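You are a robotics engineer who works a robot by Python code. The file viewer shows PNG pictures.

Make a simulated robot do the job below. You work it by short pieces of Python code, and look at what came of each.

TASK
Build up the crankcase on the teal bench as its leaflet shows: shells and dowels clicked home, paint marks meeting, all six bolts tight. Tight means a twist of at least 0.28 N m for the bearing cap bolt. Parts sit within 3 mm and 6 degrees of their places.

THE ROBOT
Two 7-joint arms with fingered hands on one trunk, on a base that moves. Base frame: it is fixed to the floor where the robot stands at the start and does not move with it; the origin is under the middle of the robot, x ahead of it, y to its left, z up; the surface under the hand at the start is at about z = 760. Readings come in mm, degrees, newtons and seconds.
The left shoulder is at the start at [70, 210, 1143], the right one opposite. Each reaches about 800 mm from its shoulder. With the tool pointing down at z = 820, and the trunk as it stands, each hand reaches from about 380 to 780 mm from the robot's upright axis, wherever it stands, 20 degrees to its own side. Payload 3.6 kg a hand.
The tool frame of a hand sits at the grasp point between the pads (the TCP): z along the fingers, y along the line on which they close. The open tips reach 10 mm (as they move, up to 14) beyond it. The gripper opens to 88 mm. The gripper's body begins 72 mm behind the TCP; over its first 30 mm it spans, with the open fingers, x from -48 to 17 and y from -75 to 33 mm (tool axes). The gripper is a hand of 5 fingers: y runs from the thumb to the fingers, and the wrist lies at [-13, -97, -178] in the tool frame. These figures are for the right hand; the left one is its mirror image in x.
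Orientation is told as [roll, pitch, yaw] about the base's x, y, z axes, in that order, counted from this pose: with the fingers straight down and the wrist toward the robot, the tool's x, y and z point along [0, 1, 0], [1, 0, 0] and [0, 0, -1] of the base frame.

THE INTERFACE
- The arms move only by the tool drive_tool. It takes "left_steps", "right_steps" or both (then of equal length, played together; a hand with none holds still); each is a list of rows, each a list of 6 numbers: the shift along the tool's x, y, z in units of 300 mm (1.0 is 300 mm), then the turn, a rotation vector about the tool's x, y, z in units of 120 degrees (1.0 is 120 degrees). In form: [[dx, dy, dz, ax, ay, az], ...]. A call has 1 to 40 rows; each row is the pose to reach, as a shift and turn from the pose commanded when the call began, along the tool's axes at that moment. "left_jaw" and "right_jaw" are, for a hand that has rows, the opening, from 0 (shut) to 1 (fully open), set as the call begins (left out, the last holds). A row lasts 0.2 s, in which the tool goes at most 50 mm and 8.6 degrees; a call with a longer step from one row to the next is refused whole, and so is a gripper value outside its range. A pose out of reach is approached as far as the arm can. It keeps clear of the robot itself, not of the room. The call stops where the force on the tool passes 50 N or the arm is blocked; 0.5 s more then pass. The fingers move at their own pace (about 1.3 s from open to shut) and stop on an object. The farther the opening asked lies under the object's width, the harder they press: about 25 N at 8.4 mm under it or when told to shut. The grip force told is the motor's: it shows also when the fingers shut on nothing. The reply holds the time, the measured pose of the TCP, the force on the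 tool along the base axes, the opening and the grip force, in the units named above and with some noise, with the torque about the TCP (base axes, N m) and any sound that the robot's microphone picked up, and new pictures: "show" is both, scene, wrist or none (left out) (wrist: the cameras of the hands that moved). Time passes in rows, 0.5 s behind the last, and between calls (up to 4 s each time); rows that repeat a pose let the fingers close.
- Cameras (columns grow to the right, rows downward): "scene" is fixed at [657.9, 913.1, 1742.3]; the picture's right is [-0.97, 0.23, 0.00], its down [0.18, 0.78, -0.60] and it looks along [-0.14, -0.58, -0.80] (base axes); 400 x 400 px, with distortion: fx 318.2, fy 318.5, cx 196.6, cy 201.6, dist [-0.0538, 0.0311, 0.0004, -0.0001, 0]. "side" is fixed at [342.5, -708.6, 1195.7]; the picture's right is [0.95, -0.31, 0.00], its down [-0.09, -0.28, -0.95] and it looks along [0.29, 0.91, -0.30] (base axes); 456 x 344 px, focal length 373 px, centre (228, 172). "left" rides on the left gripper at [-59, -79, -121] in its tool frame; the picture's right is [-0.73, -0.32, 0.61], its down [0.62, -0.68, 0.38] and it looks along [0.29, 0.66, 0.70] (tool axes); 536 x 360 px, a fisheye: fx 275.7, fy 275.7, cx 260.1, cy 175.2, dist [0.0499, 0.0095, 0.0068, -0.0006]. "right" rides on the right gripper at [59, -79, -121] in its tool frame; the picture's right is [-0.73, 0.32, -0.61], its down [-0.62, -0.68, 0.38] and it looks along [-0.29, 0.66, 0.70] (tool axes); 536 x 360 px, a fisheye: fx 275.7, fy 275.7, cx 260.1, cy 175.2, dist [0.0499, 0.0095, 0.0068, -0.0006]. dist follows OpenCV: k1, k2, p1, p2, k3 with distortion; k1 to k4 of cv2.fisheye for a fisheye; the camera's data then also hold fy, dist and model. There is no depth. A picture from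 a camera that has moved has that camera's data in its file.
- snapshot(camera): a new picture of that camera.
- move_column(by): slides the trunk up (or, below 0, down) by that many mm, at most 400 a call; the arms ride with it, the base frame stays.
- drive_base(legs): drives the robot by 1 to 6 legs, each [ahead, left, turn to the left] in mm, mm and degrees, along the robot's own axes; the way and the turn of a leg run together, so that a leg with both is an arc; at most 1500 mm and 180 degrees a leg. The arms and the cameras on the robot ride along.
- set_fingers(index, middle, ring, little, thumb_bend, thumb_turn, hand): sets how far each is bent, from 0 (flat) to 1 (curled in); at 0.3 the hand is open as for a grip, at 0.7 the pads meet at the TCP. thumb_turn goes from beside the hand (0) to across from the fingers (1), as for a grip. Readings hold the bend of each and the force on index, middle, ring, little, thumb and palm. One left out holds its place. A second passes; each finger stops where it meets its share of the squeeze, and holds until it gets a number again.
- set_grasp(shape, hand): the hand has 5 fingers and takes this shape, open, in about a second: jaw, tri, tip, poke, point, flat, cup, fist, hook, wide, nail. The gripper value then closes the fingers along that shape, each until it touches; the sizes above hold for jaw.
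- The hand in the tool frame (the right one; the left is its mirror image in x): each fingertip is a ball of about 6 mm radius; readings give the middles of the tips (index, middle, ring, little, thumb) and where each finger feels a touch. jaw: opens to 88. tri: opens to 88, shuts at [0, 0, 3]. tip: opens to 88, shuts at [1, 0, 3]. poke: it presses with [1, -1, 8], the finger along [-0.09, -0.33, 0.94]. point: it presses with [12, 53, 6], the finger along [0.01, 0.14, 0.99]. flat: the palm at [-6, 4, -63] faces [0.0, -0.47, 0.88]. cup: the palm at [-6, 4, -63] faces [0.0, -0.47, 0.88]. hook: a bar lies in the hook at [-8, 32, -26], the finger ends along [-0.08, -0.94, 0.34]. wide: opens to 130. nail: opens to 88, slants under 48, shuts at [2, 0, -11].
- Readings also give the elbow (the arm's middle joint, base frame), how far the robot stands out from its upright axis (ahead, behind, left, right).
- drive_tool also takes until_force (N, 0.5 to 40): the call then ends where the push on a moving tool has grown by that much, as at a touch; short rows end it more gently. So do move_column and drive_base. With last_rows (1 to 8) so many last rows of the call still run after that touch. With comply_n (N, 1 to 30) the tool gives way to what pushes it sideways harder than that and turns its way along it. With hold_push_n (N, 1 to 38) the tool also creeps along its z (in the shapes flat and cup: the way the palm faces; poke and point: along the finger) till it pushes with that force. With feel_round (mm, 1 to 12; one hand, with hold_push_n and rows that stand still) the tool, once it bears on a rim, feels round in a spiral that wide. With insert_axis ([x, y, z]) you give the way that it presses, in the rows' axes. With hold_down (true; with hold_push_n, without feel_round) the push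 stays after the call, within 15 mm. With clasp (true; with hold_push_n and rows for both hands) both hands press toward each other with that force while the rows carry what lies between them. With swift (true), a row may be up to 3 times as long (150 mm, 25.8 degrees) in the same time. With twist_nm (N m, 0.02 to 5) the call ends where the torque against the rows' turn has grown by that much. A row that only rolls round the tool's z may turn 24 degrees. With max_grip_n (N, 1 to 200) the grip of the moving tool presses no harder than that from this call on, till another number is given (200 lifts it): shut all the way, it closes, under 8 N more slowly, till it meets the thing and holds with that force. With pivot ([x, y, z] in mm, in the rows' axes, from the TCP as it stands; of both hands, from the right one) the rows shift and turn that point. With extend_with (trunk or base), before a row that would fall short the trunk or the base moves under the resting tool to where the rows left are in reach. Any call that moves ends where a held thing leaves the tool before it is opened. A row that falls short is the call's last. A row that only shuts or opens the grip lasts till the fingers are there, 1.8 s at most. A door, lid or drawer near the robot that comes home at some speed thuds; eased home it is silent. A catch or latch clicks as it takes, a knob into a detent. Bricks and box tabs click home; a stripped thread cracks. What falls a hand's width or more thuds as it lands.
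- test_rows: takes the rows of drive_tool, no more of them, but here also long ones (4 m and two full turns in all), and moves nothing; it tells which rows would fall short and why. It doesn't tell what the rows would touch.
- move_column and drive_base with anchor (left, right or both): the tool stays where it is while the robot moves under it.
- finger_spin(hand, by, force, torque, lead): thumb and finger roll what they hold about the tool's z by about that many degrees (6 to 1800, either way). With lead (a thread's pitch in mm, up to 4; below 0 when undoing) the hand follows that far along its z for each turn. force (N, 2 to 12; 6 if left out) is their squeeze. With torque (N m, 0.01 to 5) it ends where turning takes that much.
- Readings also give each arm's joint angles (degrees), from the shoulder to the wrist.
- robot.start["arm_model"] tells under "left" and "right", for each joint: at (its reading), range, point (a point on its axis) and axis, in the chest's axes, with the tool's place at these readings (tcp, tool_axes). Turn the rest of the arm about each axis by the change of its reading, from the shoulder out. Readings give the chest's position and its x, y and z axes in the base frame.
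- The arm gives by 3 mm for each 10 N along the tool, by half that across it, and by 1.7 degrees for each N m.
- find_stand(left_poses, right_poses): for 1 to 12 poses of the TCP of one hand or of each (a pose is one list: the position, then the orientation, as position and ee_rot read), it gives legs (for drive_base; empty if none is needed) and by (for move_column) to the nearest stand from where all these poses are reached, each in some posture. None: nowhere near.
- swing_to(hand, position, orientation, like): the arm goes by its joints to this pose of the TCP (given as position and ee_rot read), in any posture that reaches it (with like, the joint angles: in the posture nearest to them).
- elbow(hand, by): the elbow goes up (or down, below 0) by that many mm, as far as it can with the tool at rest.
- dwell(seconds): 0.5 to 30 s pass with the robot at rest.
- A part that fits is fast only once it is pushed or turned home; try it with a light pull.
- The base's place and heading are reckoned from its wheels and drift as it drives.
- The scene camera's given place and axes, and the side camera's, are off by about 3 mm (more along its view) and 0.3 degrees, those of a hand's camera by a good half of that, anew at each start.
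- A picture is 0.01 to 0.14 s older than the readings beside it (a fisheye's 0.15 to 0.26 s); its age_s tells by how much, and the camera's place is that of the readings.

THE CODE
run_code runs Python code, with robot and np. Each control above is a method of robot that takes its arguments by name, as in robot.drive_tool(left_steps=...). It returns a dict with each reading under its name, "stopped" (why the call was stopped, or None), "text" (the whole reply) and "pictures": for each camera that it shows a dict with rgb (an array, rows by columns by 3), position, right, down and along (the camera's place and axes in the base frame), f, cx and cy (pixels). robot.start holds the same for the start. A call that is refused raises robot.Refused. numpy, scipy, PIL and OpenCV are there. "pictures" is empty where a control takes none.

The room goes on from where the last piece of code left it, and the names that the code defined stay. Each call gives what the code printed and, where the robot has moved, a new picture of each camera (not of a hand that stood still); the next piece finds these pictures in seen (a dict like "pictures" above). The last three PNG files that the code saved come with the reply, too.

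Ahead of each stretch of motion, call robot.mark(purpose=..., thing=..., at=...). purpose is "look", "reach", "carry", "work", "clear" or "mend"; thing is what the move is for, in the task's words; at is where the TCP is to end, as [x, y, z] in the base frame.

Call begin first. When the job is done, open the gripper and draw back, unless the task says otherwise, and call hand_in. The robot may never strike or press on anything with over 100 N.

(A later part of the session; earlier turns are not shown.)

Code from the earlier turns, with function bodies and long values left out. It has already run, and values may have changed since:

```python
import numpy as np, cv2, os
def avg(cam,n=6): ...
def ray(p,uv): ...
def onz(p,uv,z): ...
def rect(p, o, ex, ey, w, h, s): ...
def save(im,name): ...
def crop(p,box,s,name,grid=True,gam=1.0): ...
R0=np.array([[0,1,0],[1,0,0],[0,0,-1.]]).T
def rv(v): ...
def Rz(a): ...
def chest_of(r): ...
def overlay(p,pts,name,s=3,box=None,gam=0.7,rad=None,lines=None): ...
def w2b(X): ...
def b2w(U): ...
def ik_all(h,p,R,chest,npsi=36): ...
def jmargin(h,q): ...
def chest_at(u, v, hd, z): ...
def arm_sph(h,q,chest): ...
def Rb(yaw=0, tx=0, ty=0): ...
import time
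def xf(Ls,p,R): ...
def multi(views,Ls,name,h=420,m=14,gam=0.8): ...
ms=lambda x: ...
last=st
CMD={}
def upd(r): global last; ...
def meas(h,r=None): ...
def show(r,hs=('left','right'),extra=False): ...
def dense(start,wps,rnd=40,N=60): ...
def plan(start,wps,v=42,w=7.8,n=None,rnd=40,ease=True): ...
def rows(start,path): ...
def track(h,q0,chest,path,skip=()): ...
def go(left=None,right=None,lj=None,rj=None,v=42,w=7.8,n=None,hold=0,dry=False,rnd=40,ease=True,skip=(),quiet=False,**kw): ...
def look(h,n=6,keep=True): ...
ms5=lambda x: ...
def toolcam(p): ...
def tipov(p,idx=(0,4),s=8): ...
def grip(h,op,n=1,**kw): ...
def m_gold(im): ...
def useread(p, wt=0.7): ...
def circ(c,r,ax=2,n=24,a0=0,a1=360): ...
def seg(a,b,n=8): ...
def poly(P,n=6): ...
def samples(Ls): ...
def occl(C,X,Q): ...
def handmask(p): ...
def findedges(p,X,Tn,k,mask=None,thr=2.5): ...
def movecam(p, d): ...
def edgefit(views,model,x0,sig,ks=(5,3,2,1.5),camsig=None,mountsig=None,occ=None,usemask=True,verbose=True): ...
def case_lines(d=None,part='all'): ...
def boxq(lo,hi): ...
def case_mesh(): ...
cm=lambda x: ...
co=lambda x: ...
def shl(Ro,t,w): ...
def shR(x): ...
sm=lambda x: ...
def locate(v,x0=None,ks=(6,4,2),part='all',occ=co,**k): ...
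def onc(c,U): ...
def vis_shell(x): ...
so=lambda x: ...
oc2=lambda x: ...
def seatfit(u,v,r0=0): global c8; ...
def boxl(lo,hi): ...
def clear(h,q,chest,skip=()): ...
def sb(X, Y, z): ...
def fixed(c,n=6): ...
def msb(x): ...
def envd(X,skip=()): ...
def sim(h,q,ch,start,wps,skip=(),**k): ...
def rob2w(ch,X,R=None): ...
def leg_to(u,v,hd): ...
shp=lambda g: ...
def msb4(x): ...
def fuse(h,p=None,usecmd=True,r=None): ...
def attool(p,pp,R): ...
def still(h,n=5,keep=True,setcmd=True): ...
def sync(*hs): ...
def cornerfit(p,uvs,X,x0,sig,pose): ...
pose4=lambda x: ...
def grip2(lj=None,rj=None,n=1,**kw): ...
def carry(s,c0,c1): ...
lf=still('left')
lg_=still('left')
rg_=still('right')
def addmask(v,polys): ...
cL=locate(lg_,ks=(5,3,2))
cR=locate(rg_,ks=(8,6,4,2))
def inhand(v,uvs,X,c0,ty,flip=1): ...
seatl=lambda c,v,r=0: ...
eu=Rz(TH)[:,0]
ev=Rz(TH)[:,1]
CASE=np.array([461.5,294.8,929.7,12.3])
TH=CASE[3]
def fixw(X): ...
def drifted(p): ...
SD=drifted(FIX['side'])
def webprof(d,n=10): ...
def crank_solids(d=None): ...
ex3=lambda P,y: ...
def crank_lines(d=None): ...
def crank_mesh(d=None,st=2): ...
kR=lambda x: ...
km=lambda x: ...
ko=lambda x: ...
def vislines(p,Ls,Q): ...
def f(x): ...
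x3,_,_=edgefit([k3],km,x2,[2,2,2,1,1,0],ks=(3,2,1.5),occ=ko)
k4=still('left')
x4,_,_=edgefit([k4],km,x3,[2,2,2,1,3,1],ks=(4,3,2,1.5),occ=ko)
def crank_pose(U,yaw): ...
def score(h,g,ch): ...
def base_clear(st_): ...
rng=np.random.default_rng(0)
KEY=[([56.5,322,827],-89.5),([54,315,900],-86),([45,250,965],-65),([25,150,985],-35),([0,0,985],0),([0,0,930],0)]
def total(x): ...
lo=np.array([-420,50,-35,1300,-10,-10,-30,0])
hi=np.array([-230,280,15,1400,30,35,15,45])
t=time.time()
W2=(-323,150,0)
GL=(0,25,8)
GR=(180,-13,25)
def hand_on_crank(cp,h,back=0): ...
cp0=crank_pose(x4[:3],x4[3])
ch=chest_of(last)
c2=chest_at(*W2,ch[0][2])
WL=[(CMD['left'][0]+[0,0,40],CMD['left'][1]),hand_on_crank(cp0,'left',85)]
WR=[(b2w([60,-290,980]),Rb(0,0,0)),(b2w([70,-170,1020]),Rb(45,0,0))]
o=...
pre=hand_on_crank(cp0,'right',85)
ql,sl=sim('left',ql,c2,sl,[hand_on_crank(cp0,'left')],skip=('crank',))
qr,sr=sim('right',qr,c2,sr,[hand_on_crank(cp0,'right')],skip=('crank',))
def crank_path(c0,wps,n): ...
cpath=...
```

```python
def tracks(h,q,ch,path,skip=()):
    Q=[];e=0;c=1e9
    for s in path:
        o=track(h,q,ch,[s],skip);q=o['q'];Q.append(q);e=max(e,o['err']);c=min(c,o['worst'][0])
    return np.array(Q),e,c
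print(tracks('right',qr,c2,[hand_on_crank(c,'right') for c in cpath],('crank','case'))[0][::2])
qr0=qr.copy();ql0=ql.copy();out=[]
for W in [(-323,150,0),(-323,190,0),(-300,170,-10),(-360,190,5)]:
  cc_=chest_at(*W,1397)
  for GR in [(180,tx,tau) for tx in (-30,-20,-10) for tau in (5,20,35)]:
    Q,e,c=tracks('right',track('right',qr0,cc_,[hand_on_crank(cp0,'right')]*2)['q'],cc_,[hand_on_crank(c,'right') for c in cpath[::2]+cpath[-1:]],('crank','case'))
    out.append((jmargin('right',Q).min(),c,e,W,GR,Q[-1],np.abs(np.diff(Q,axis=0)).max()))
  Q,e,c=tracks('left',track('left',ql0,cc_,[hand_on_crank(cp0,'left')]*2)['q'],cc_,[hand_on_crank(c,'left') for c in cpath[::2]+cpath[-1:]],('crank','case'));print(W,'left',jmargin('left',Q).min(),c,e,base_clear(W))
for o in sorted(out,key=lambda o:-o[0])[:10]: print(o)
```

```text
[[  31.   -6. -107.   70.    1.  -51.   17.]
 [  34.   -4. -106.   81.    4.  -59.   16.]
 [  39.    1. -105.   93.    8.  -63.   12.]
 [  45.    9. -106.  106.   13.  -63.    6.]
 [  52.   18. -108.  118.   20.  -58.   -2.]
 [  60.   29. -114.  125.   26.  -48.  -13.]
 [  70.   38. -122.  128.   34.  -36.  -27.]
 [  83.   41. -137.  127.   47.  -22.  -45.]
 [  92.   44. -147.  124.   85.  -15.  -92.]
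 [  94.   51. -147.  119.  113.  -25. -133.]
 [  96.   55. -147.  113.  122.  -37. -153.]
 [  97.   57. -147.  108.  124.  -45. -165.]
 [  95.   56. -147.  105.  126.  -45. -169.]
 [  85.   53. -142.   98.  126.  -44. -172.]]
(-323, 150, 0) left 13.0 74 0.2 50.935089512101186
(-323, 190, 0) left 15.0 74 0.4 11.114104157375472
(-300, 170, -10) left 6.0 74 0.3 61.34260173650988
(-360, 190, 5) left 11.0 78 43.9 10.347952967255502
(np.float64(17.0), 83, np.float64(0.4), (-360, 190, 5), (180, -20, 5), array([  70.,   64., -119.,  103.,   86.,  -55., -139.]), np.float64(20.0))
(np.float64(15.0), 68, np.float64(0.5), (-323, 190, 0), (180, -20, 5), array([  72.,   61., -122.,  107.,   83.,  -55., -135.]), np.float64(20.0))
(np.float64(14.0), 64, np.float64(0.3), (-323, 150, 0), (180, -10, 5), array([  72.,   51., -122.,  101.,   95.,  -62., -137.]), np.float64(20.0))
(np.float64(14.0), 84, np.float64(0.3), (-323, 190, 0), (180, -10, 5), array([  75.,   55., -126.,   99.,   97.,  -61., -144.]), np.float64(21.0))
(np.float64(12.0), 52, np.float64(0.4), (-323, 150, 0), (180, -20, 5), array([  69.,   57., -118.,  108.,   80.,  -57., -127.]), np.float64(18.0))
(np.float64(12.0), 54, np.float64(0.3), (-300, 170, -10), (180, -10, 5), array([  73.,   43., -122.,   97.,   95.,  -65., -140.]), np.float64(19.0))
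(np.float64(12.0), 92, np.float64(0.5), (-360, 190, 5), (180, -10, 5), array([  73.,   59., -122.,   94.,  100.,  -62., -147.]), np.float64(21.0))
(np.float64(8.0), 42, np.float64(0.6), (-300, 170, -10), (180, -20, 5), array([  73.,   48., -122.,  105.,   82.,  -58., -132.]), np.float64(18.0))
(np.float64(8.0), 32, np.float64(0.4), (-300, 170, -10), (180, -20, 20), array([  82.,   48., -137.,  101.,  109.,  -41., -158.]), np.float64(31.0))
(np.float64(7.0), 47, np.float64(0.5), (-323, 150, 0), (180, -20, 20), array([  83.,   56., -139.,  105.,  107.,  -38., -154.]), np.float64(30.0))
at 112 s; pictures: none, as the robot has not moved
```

```python
pl,Rl=lg_['tool']
def intool(v,tool,off=0):
    q=dict(v);p,R=tool;q['position']=R.T@(v['position']+off-p)
    for k in ('right','down','along'): q[k]=R.T@v[k]
    return q
qa=intool(rg_,lg_['tool'],cL[:3]-cR[:3]);qb=intool(lg_,rg_['tool'],cR[:3]-cL[:3])
def gridx(x,ys,zs): return [seg([x,y,zs[0]],[x,y,zs[-1]]) for y in ys]+[seg([x,ys[0],z],[x,ys[-1],z]) for z in zs]
overlay(qa,lg_['tips'],'a.png',6,(0,0,200,230),gam=.55)
sd=drifted(fixed('side'))
im=rect(qb,[-8,70,-90],[0,-1,0],[0,0,1],140,110,8);im=(255*(im/255.)**.55).astype(np.uint8).copy()
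for y in range(-60,70,10):
    for z in range(-80,20,10): cv2.circle(im,((70-y)*8,(z+90)*8),2,(255,255,0),-1)
    cv2.putText(im,str(y),((70-y)*8-10,15),0,.4,(255,255,0),1)
for z in range(-80,20,10): cv2.putText(im,str(z),(2,(z+90)*8),0,.4,(255,255,0),1)
save(im,'b.png');print(qb['position'],qa['position'])
```

```text
[202.26316646  82.5128344   22.94712286] [137.31573497  82.57994805 -68.28791506]
at 117 s; pictures: a.png, b.png
```

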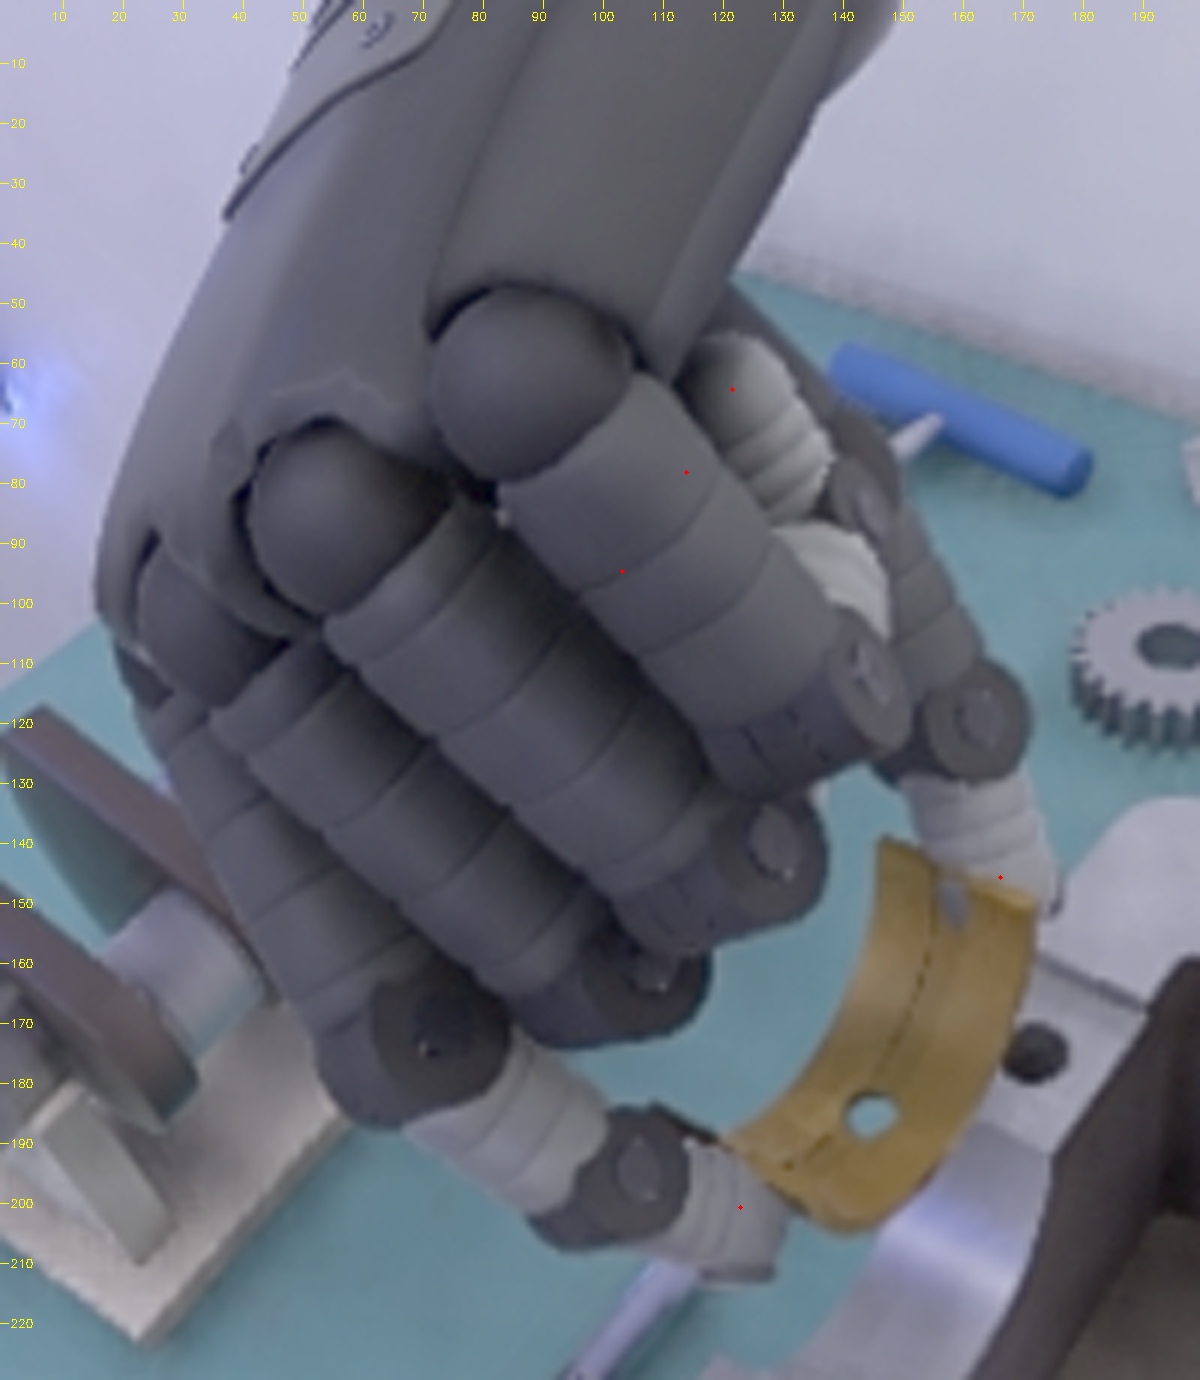

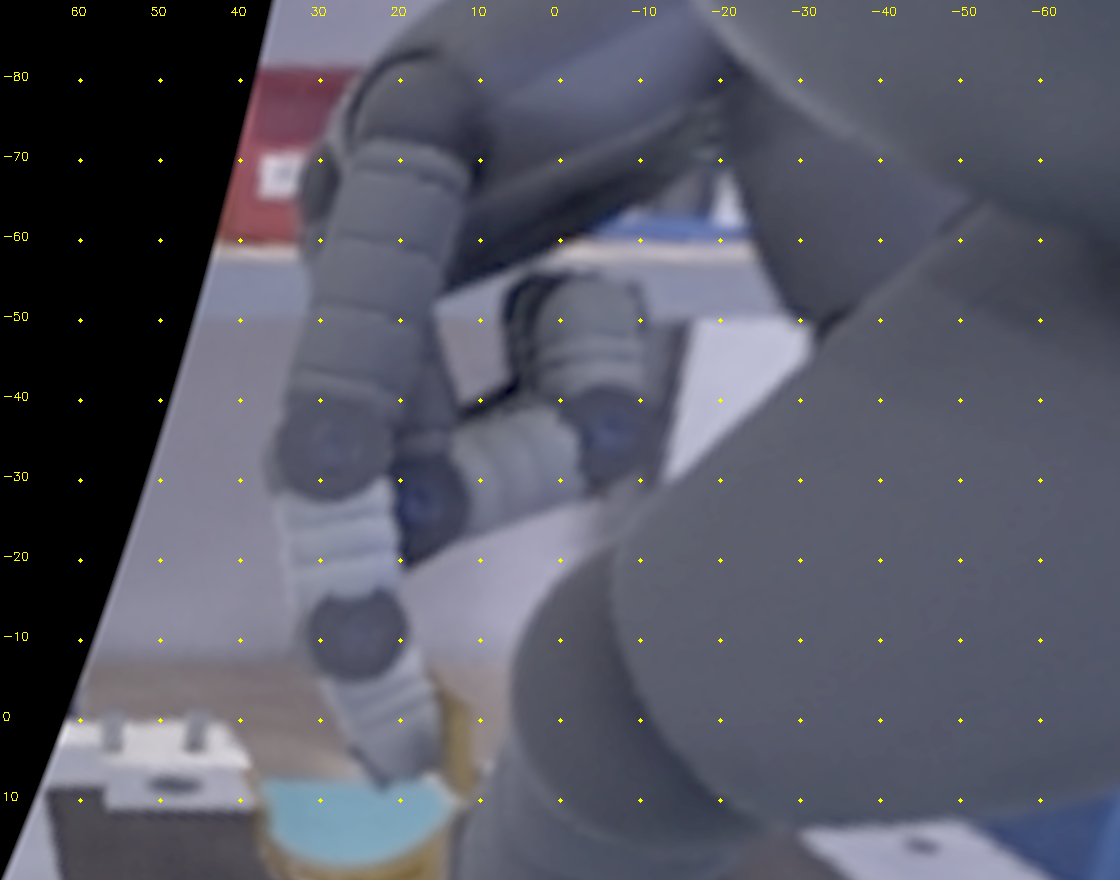

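```python
W2=(-305,160,0);GL=(0,22,16);GR=(180,-14,5)
def hand_on_crank(cp,h,back=0):
    flip,tx,tau=GL if h=='left' else GR;sg=1 if h=='left' else -1
    R=rv([-sg*tau,0,0])@rv([0,tx,0])@Rz(flip)@R0
    off=np.array([0,101.5,0])+R@[0,2,6-back] if h=='left' else np.array([0,-109.,0])+R@[0,1,3.5-back]
    return cp[0]+cp[1]@off,cp[1]@R
print(base_clear(W2));ch=chest_of(last);c2=chest_at(*W2,ch[0][2])
WL=[(CMD['left'][0]+[0,0,35],CMD['left'][1]),hand_on_crank(cp0,'left',85)]
WR=[(b2w([60,-290,980]),Rb(0,0,0)),(b2w([70,-170,1020]),Rb(45,0,0))]
ql,sl=sim('left',last['left_joint angles'],ch,CMD['left'],WL,skip=('crank',));qr,sr=sim('right',last['right_joint angles'],ch,CMD['right'],WR)
for t_ in np.linspace(0,1,6)[1:]:
    o=track('left',ql,(ch[0]+(c2[0]-ch[0])*t_,ch[1]),[sl],('crank',));ql=o['q']
print(o);sr=carry(sr,ch,c2);print(w2b(sr[0]))
pre=hand_on_crank(cp0,'right',85)
qr,sr=sim('right',qr,c2,sr,[(pre[0]+[0,0,75]-80*ev+40*eu,Rz(-10)@pre[1]),pre],skip=('crank',))
ql,sl=sim('left',ql,c2,sl,[hand_on_crank(cp0,'left')],skip=('crank',));qr,sr=sim('right',qr,c2,sr,[hand_on_crank(cp0,'right')],skip=('crank',))
cpath=crank_path(cp0,[([56.5,322,900],-89.5),([45,270,990],-65),([0,0,990],0)],24)+crank_path(crank_pose([0,0,990],0),[([0,0,930],0)],4)
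for h,q in (('left',ql),('right',qr)): print(h,track(h,q,c2,[hand_on_crank(c,h) for c in cpath],('crank','case')))
def armgap(ql,qr,ch):
    A,ra=arm_sph('left',ql,ch);B,rb_=arm_sph('right',qr,ch);return (np.linalg.norm(A[:,None]-B[None],axis=2)-ra[:,None]-rb_[None]).min()
QL=tracks('left',ql,c2,[hand_on_crank(c,'left') for c in cpath])[0];QR=tracks('right',qr,c2,[hand_on_crank(c,'right') for c in cpath])[0]
print([round(armgap(a,b,c2)) for a,b in zip(QL,QR)])
```

```text
40.0
    left 14 {'worst': (138, 'leaf', 13), 'jm': 8, 'err': np.float64(0.1), 'q': array([  64.,   43., -111.,   57.,  116.,  -60.,  -85.])}
    right 11 {'worst': (77, 'block', 0), 'jm': 7, 'err': np.float64(0.2), 'q': array([ 38.,  61., -83., 136.,  21., -51.,  42.])}
{'worst': (138, 'leaf', 0), 'jm': 20, 'err': np.float64(0.1), 'q': array([  64.,   15., -110.,   43.,  116.,  -61.,  -68.])}
[  16.62238159   43.28002    1020.58040367]
    right 10 {'worst': (70, 'self', 9), 'jm': 9, 'err': np.float64(0.3), 'q': array([  41.,   -5., -102.,   83.,   33.,  -59.,    9.])}
    left 4 {'worst': (65, 'bench', 3), 'jm': 15, 'err': np.float64(4.3), 'q': array([  52.,    6., -107.,   17.,  119.,  -62.,  -86.])}
    right 4 {'worst': (59, 'self', 3), 'jm': 17, 'err': np.float64(0.3), 'q': array([  36.,   -6., -105.,   68.,   32.,  -45.,    4.])}
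left {'worst': (73, 'bench', 0), 'jm': 15, 'err': np.float64(0.4), 'q': array([  59.,   17., -115.,  105.,   28.,  -59.,  114.])}
right {'worst': (62, 'self', 0), 'jm': 17, 'err': np.float64(0.2), 'q': array([  74.,   56., -126.,  107.,   88.,  -57., -132.])}
[115, 135, 134, 137, 130, 137, 133, 133, 133, 129, 139, 134, 132, 134, 137, 135, 136, 136, 139, 136, 131, 133, 132, 137, 131, 135, 137, 133]
at 117 s; pictures: none, as the robot has not moved
```

```python
print('foot',w2b(onz(SD,(116,320),0)).round())
for uv in [(377,343),(393,343),(380,292),(394,287)]:
    d=ray(SD,uv);o=SD['position'];
    for vv in (-480,-455): t_=(vv-w2b(o)[1])/(d@ev);print(uv,w2b(o+d*t_).round(),end=' ')
    print()
W2=(-295,155,0);c2=chest_at(*W2,1360);print(base_clear(W2))
ql=track('left',ql,c2,[hand_on_crank(cp0,'left')]*2);qr=track('right',qr,c2,[hand_on_crank(cp0,'right')]*2);print(ql,qr)
for h,q in (('left',ql['q']),('right',qr['q'])): print(h,track(h,q,c2,[hand_on_crank(c,h) for c in cpath],('crank','case')))
crop(fixed('side'),(0,150,200,344),5,'a.png',gam=.5)
crop(lf,(200,0,536,150),4,'b.png',gam=.6)
```

```text
foot [-46. 589.   0.]
(377, 343) [ 381. -481.  507.] (377, 343) [ 418. -456.  471.] 
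(393, 343) [ 448. -481.  477.] (393, 343) [ 489. -456.  439.] 
(380, 292) [ 363. -481.  662.] (380, 292) [ 400. -456.  634.] 
(394, 287) [ 415. -481.  658.] (394, 287) [ 454. -456.  630.] 
45.62257748298549
{'worst': (-20, 'crank', 0), 'jm': 25, 'err': np.float64(0.0), 'q': array([  60.,   20., -111.,   47.,  115.,  -56.,  -70.])} {'worst': (-38, 'crank', 1), 'jm': 19, 'err': np.float64(0.0), 'q': array([  38.,   -4., -104.,   78.,   31.,  -53.,    8.])}
left {'worst': (73, 'bench', 0), 'jm': 12, 'err': np.float64(0.4), 'q': array([  64.,   18., -115.,  114.,   31.,  -64.,  118.])}
right {'worst': (60, 'self', 7), 'jm': 9, 'err': np.float64(0.3), 'q': array([  73.,   62., -118.,  115.,   85.,  -64., -129.])}
at 121 s; pictures: a.png, b.png
```

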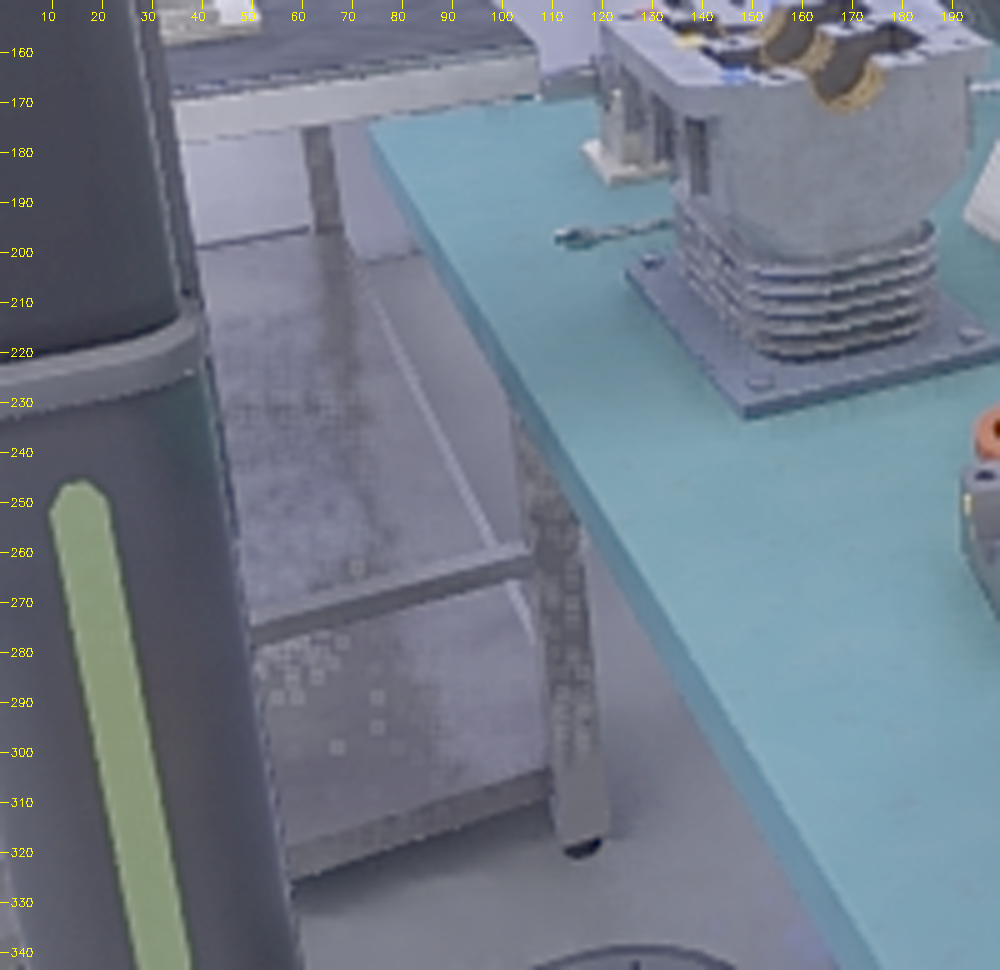

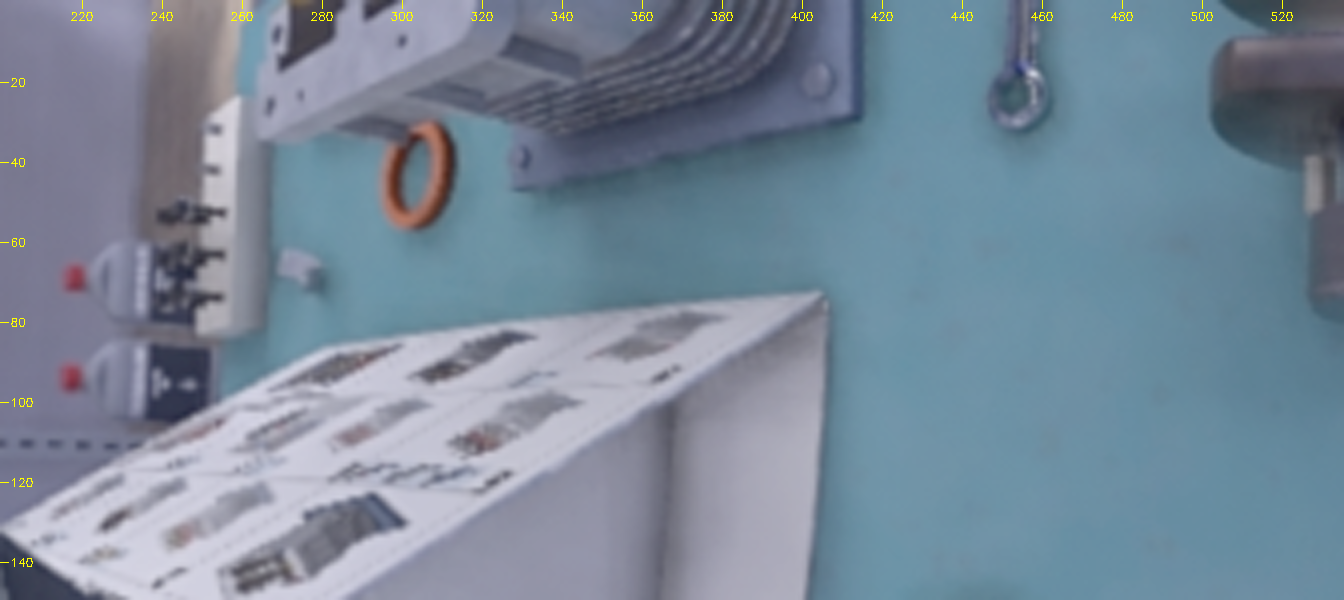

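```python
a=avg('scene') if False else None
s1=fixed('scene'); s2=fixed('side')
crop(s1,(0,0,400,400),3,'a.png',gam=0.8); crop(s2,(0,0,456,344),2.5,'b.png',gam=0.8)
vl=look('left',4); crop(vl,(0,0,536,360),2,'c.png',gam=0.8)
```

```text
at 121 s; pictures: a.png, b.png, c.png
```

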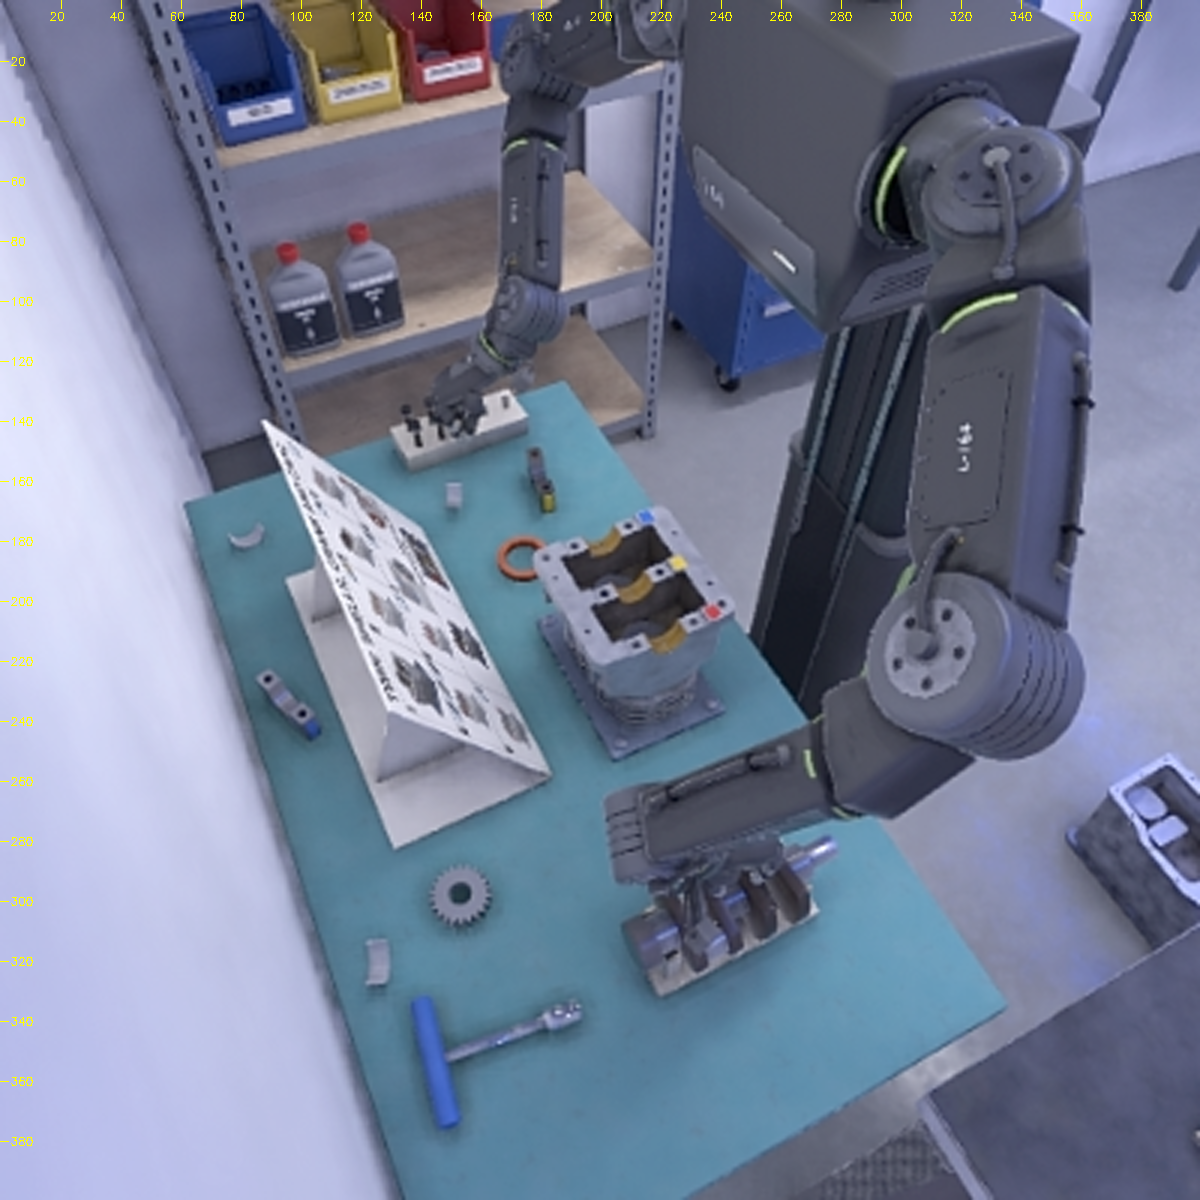

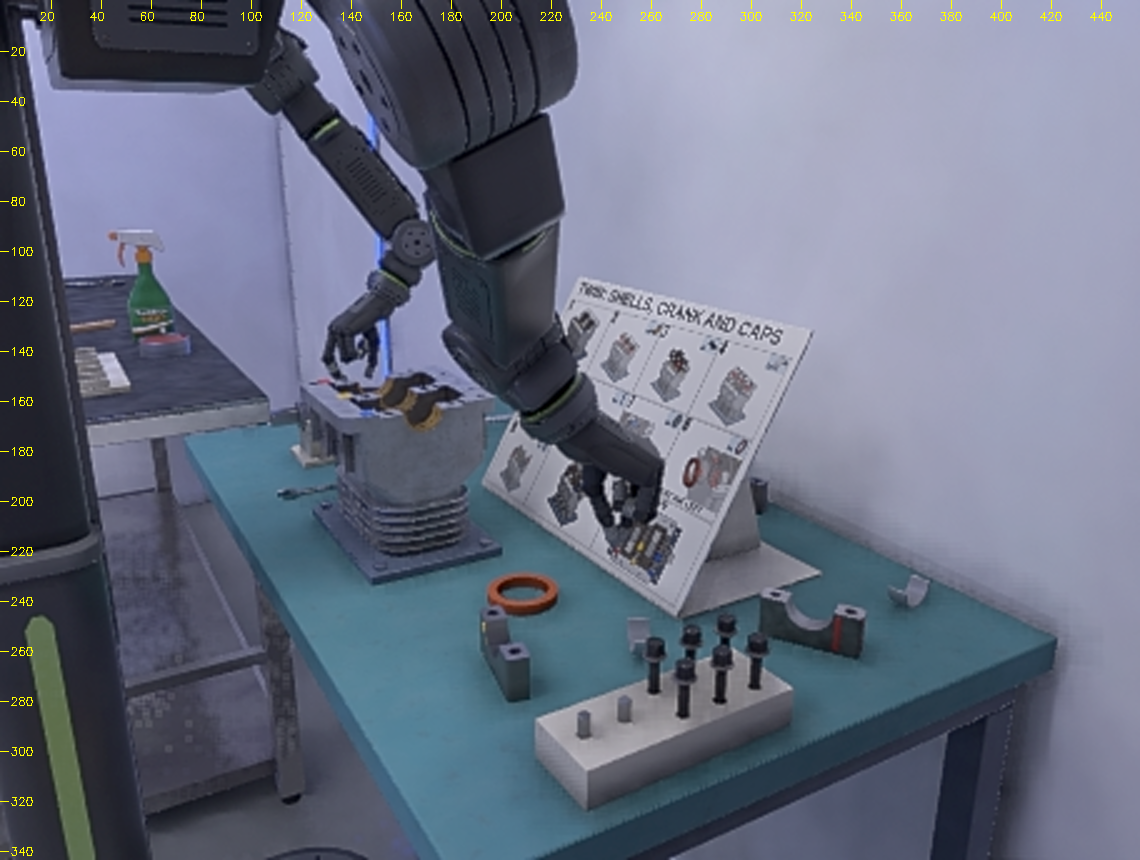

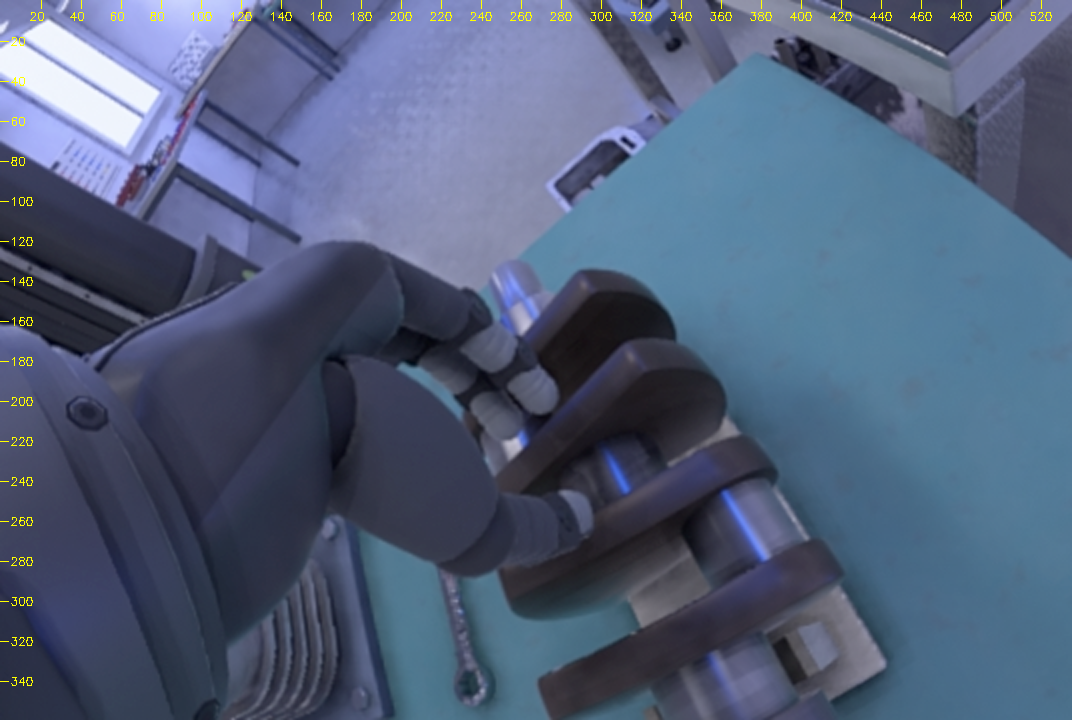

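```python
print(W2 if 'W2' in globals() else None)
ch=chest_of(last)
pl=hand_on_crank(cp0,'left',85); pr=hand_on_crank(cp0,'right',85)
WL=[(CMD['left'][0]+[0,0,35],CMD['left'][1]),pl]
WR=[(b2w([60,-290,980]),Rb(0)),(b2w([70,-170,1020]),Rb(45))]
print('pl',w2b(pl[0]).round(1),'pr',w2b(pr[0]).round(1))
ql,sl=sim('left',last['left_joint angles'],ch,CMD['left'],WL,skip=('crank',))
qr,sr=sim('right',last['right_joint angles'],ch,CMD['right'],WR)
W2=(-295,155,0)
for z in (1350,1370,1398):
    ch2=chest_at(*W2,z)
    o=track('left',ql,ch2,[pl]*3,('crank',));print(z,'L at W2',o)
    sr2=carry(sr,ch,ch2);print('R carried',w2b(sr2[0]).round(), clear('right',qr,ch2))
    q2,_=sim('right',qr,ch2,sr2,[(pr[0]+[0,0,75]-80*ev+40*eu,pr[1]),pr],skip=('crank',))
    q3l,gl=sim('left',o['q'],ch2,pl,[hand_on_crank(cp0,'left')],skip=('crank',))
    q3r,gr=sim('right',q2,ch2,pr,[hand_on_crank(cp0,'right')],skip=('crank',))
    cpath=crank_path(cp0,[([56.5,322,900],-89.5),([45,270,990],-65),([0,0,990],0),([0,0,930],0)],36)
    QL,e,c=tracks('left',q3l,ch2,[hand_on_crank(c_,'left') for c_ in cpath],('crank','case'));print('  L',e,c,min(jmargin('left',q) for q in QL),QL[-1])
    QR,e,c=tracks('right',q3r,ch2,[hand_on_crank(c_,'right') for c_ in cpath],('crank','case'));print('  R',e,c,min(jmargin('right',q) for q in QR),QR[-1])
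    print('  gap',min(armgap(a,b,ch2) for a,b in zip(QL,QR)))
print(base_clear(W2),leg_to(*W2))
```

```text
(-295, 155, 0)
pl [178.5 291.3 896. ] pr [-59.3 341.4 904.9]
    left 14 {'worst': (138, 'leaf', 13), 'jm': 8, 'err': np.float64(0.1), 'q': array([  64.,   43., -111.,   57.,  116.,  -60.,  -85.])}
    right 11 {'worst': (77, 'block', 0), 'jm': 7, 'err': np.float64(0.2), 'q': array([ 38.,  61., -83., 136.,  21., -51.,  42.])}
1350 L at W2 {'worst': (138, 'leaf', 2), 'jm': 21, 'err': np.float64(0.4), 'q': array([  71.,   23., -112.,   61.,  113.,  -60.,  -58.])}
R carried [ 27.  38. 972.] (np.float64(65.57677478472954), 'case')
    right 11 {'worst': (61, 'self', 8), 'jm': 8, 'err': np.float64(0.2), 'q': array([  44.,   -6., -100.,   92.,   35.,  -67.,   13.])}
    left 4 {'worst': (63, 'bench', 3), 'jm': 22, 'err': np.float64(0.2), 'q': array([  62.,   21., -111.,   50.,  114.,  -56.,  -68.])}
    right 4 {'worst': (69, 'self', 3), 'jm': 16, 'err': np.float64(0.2), 'q': array([  39.,   -4., -104.,   80.,   31.,  -54.,    9.])}
  L 0.5 70 13.0 [  65.   18. -115.  115.   32.  -65.  118.]
  R 0.3 57 10.0 [  72.   63. -116.  117.   85.  -66. -129.]
  gap 129.56959877957925
1370 L at W2 {'worst': (138, 'leaf', 2), 'jm': 21, 'err': np.float64(0.2), 'q': array([  69.,   21., -112.,   56.,  114.,  -60.,  -61.])}
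R carried [ 27.  38. 992.] (np.float64(84.53508578625375), 'self')
    right 11 {'worst': (71, 'self', 7), 'jm': 9, 'err': np.float64(0.2), 'q': array([  43.,   -6., -101.,   89.,   33.,  -64.,   12.])}
    left 4 {'worst': (63, 'bench', 3), 'jm': 22, 'err': np.float64(0.3), 'q': array([  59.,   18., -111.,   43.,  115.,  -56.,  -72.])}
    right 4 {'worst': (64, 'self', 3), 'jm': 18, 'err': np.float64(0.2), 'q': array([  37.,   -5., -105.,   75.,   31.,  -51.,    8.])}
  L 0.2 70 14.0 [  62.   18. -115.  112.   29.  -63.  116.]
  R 0.5 63 14.0 [  74.   60. -122.  114.   86.  -61. -129.]
  gap 128.22941145619342
1398 L at W2 {'worst': (138, 'leaf', 2), 'jm': 22, 'err': np.float64(0.2), 'q': array([  65.,   17., -111.,   48.,  115.,  -59.,  -66.])}
R carried [  27.   38. 1020.] (np.float64(84.53508578625375), 'self')
    right 11 {'worst': (67, 'self', 10), 'jm': 9, 'err': np.float64(0.2), 'q': array([  40.,   -6., -102.,   83.,   32.,  -60.,   11.])}
    left 4 {'worst': (63, 'bench', 3), 'jm': 22, 'err': np.float64(0.1), 'q': array([  53.,   10., -108.,   26.,  118.,  -59.,  -82.])}
    right 4 {'worst': (57, 'self', 3), 'jm': 16, 'err': np.float64(0.3), 'q': array([  35.,   -7., -105.,   68.,   31.,  -46.,    6.])}
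  L 0.3 70 15.0 [  56.   19. -112.  107.   26.  -61.  113.]
  R 0.4 58 17.0 [  75.   55. -128.  109.   87.  -55. -130.]
  gap 128.44350421710453
45.62257748298549 [-44.66536337575431, 206.44778178066915, 0.40000000000000036]
at 121 s; pictures: none, as the robot has not moved
```

```python
robot.mark(purpose='mend',thing='crankshaft',at=[float(x) for x in pl[0]])
go(left=WL,right=WR,quiet=True)
show(last)
r=upd(robot.drive_base(legs=[leg_to(*W2)],anchor='left'));show(r)
print(r['robot x, y, heading'],r['chest position'])
```

```text
t 124.2 stopped: None
left pos [573.5 616.8 895.8] bench [178.  290.7 895.8] rot [-17.0, 21.0, -83.7] F [0.1, 0.3, 0.1] T [-0.01, 0.04, 0.0] w 26.1 gf 0.1 ff [0.0, 0.0, 0.1, 0.0, 0.0, 0.0] 
   q [63.8, 44.0, -110.6, 58.6, 115.6, -59.7, -84.0] clear 30.0 crank
right pos [ 565.   143.9 1020.5] bench [  69.  -169.5 1020.5] rot [-0.2, 0.0, 57.2] F [-0.6, 0.5, -0.3] T [0.0, -0.02, 0.0] w 0.2 gf 4.6 ff [0.0, 0.0, 0.0, 0.0, 0.0, 0.0] 
   q [36.8, 61.5, -82.4, 136.4, 19.9, -51.4, 41.7] clear 83.0 self
   left joints allow a turn about the tool's z of : [30.0, -40.0]
   right joints allow a turn about the tool's z of : [30.0, -260.0]
t 129.0 stopped: None
left pos [572.1 615.9 895.4] bench [176.5 290.2 895.4] rot [-17.0, 21.1, -83.1] F [0.1, -0.4, -0.4] T [0.01, 0.01, -0.01] w 26.1 gf 0.0 ff [0.0, 0.0, 0.0, 0.0, 0.1, 0.0] 
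   q [64.8, 17.9, -110.4, 50.2, 113.1, -58.9, -64.2] clear 31.0 crank
right pos [ 476.5  337.  1020.3] bench [  23.6   38.  1020.3] rot [-0.1, 0.0, 57.8] F [0.5, 0.0, -0.3] T [0.01, 0.03, 0.0] w 0.2 gf 5.1 ff [0.0, 0.0, 0.0, 0.0, 0.0, 0.1] 
   q [36.8, 61.5, -82.4, 136.4, 19.9, -51.4, 41.7] clear 83.0 self
[136.7, 381.8, 12.6] [140.1, 381.0, 1398.4]
at 129 s; pictures: scene, right, left, side
```

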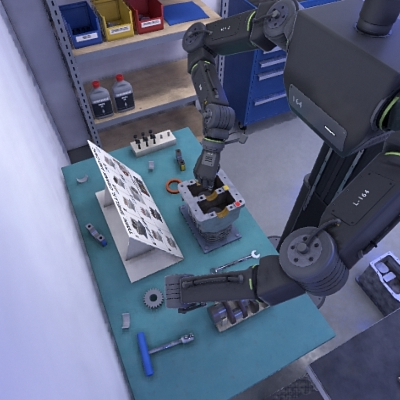

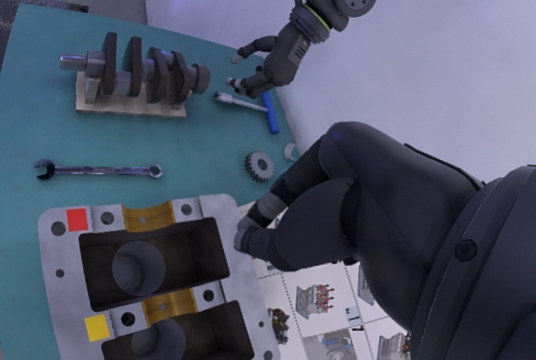

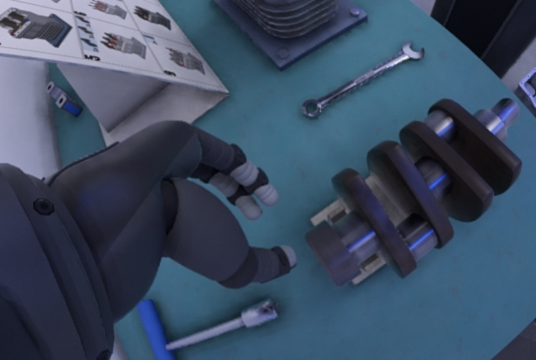

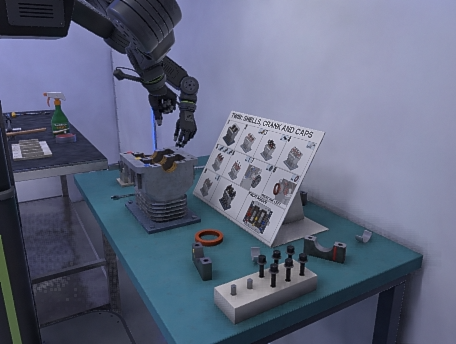

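```python
vr=still('right',6); vl=still('left',6)
show(last)
addmask(vr,[[(225,225),(235,215),(320,140),(345,118),(380,125),(440,165),(536,165),(536,360),(400,360),(385,290),(355,258),(280,275),(235,252)]])
c1=locate(vr,CASE,ks=(10,6,4,2))
overlay(vr,None,'a.png',2.2,lines=xf(case_lines(None,'all'),c1[:3],Rz(c1[3]))+km(x4))
overlay(vl,None,'b.png',2.2,lines=km(x4))
print(c1-CASE)
```

```text
t 129.5 stopped: None
left pos [572.  616.  895.6] bench [176.4 290.3 895.6] rot [-17.0, 21.1, -83.1] F [0.1, 0.7, 0.4] T [0.0, -0.02, 0.0] w 26.1 gf 0.1 ff [0.0, 0.1, 0.0, 0.0, 0.0, 0.1] 
   q [64.8, 18.0, -110.4, 50.2, 113.1, -58.8, -64.2] clear 30.0 crank
right pos [ 476.2  336.9 1020.4] bench [  23.3   38.  1020.4] rot [-0.1, 0.0, 57.8] F [0.2, -0.5, 0.4] T [0.0, 0.0, 0.01] w 0.2 gf 5.5 ff [0.0, 0.1, 0.0, 0.1, 0.0, 0.0] 
   q [36.8, 61.5, -82.4, 136.4, 19.9, -51.4, 41.7] clear 83.0 self
   left_mean force : [-0.07, -0.01, -0.23]
   right_mean force : [0.07, 0.0, -0.24]
   _dw : True
fit [461.07 294.31 930.5   12.58] sd [0.09 0.06 0.21 0.06] [(272, 0.18)]
[-0.42559237 -0.49424116  0.80210084  0.27933511]
at 130 s; pictures: scene, side, a.png, b.png
```

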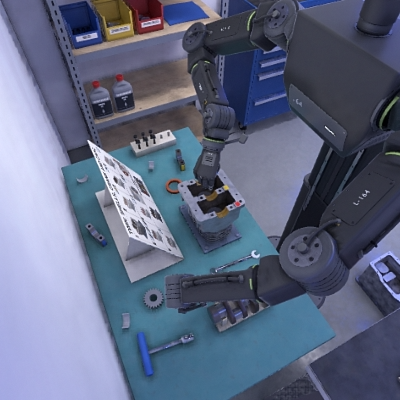

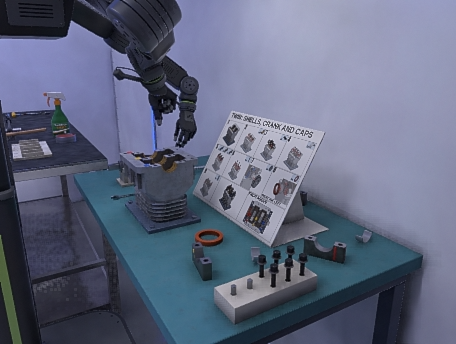

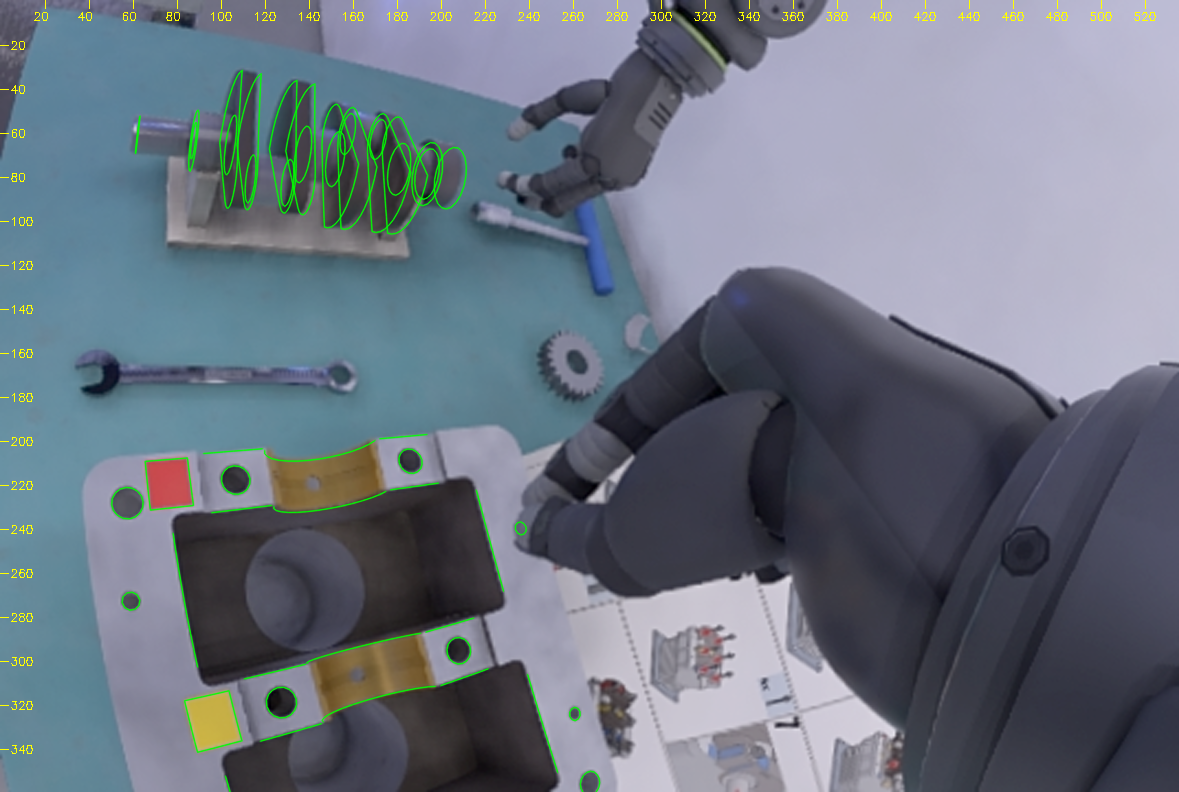

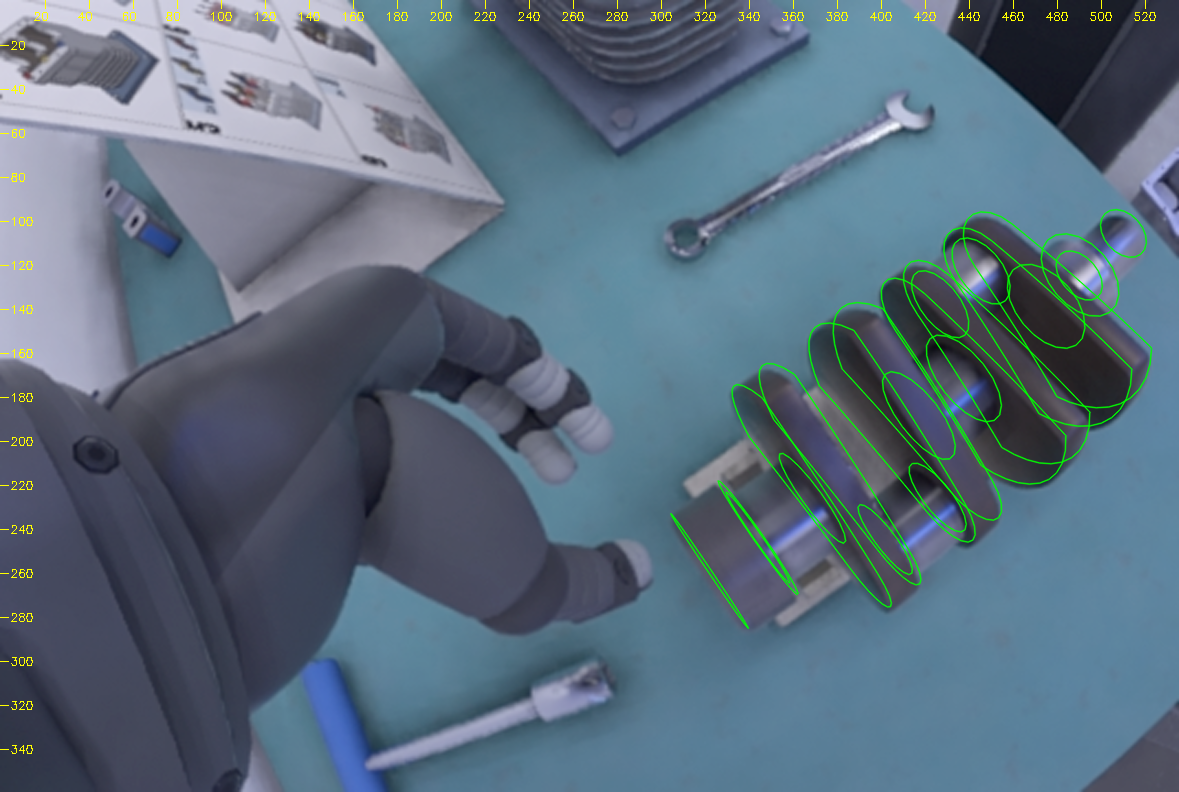

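```python
CASE_M=CASE.copy()
xl,_,_=edgefit([vl],km,x4,[4,4,1,1,1,0.2],ks=(6,4,2),occ=ko)
xr,_,_=edgefit([vr],km,x4,[4,4,1,1,1,0.2],ks=(4,3,2),occ=ko)
xb,_,_=edgefit([vl,vr],km,x4,[4,4,1,1,1,0.2],ks=(5,3,2),occ=ko,camsig=[0.8,0.15])
CASE_R=c1.copy(); VR_case=vr
```

```text
fit [ 5.8540e+01  3.2330e+02  8.2585e+02 -8.9460e+01 -1.1400e+00  7.0000e-02] sd [0.13 0.12 0.23 0.11 0.37 0.12] [(264, 0.22)]
fit [ 5.4410e+01  3.2193e+02  8.2645e+02 -8.9440e+01 -4.3000e-01  3.0000e-02] sd [0.2  0.47 0.46 0.19 0.55 0.15] [(318, 0.29)]
fit [ 5.7040e+01  3.2270e+02  8.2623e+02 -8.9530e+01 -8.9000e-01  3.0000e-02] sd [0.75 0.77 0.58 0.14 0.34 0.13] [(264, 0.24), (318, 0.3)]
at 130 s; pictures: none, as the robot has not moved
```

```python
x5=xb.copy();cp0=crank_pose(x5[:3],x5[3])
pr=hand_on_crank(cp0,'right',85)
robot.mark(purpose='mend',thing='crankshaft',at=[float(x) for x in pr[0]])
upd(robot.set_grasp(shape='tip',hand='left'));upd(robot.set_grasp(shape='tri',hand='right'))
r=upd(robot.move_column(by=-30,anchor='left'));sync('left','right');show(r)
go(right=[(pr[0]+[0,0,75]-80*ev+40*eu,pr[1]),pr],dry=True,skip=('crank',))
```

```text
t 133.4 stopped: None
left pos [571.1 616.8 897.3] bench [175.7 291.3 897.3] rot [-16.9, 21.1, -83.2] F [-0.3, 0.7, 0.0] T [-0.05, 0.01, 0.02] w 77.8 gf 0.1 ff [0.0, 0.1, 0.0, 0.0, 0.0, 0.0] 
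   q [68.7, 21.4, -111.0, 58.3, 112.1, -59.2, -59.6] clear 32.0 crank
right pos [477.  336.9 990.2] bench [ 24.1  37.8 990.2] rot [-0.2, 0.0, 57.8] F [1.2, 0.4, 0.2] T [0.0, 0.01, -0.01] w 82.2 gf 0.1 ff [0.1, 0.0, 0.1, 0.0, 0.0, 0.1] 
   q [36.3, 61.3, -82.2, 136.1, 19.6, -51.3, 41.6] clear 83.0 self
right 11 {'worst': (71, 'self', 10), 'jm': 9, 'err': np.float64(0.2), 'q': array([  42.,   -6., -100.,   88.,   33.,  -64.,   12.])}
every row is in reach
right fingertips at the last pose, as now bent (base frame): [[314.0, 663.0, 890.0], [329.0, 666.0, 890.0], [345.0, 626.0, 952.0], [354.0, 629.0, 959.0], [340.0, 570.0, 915.0]]
at 134 s; pictures: scene, right, left, side
```

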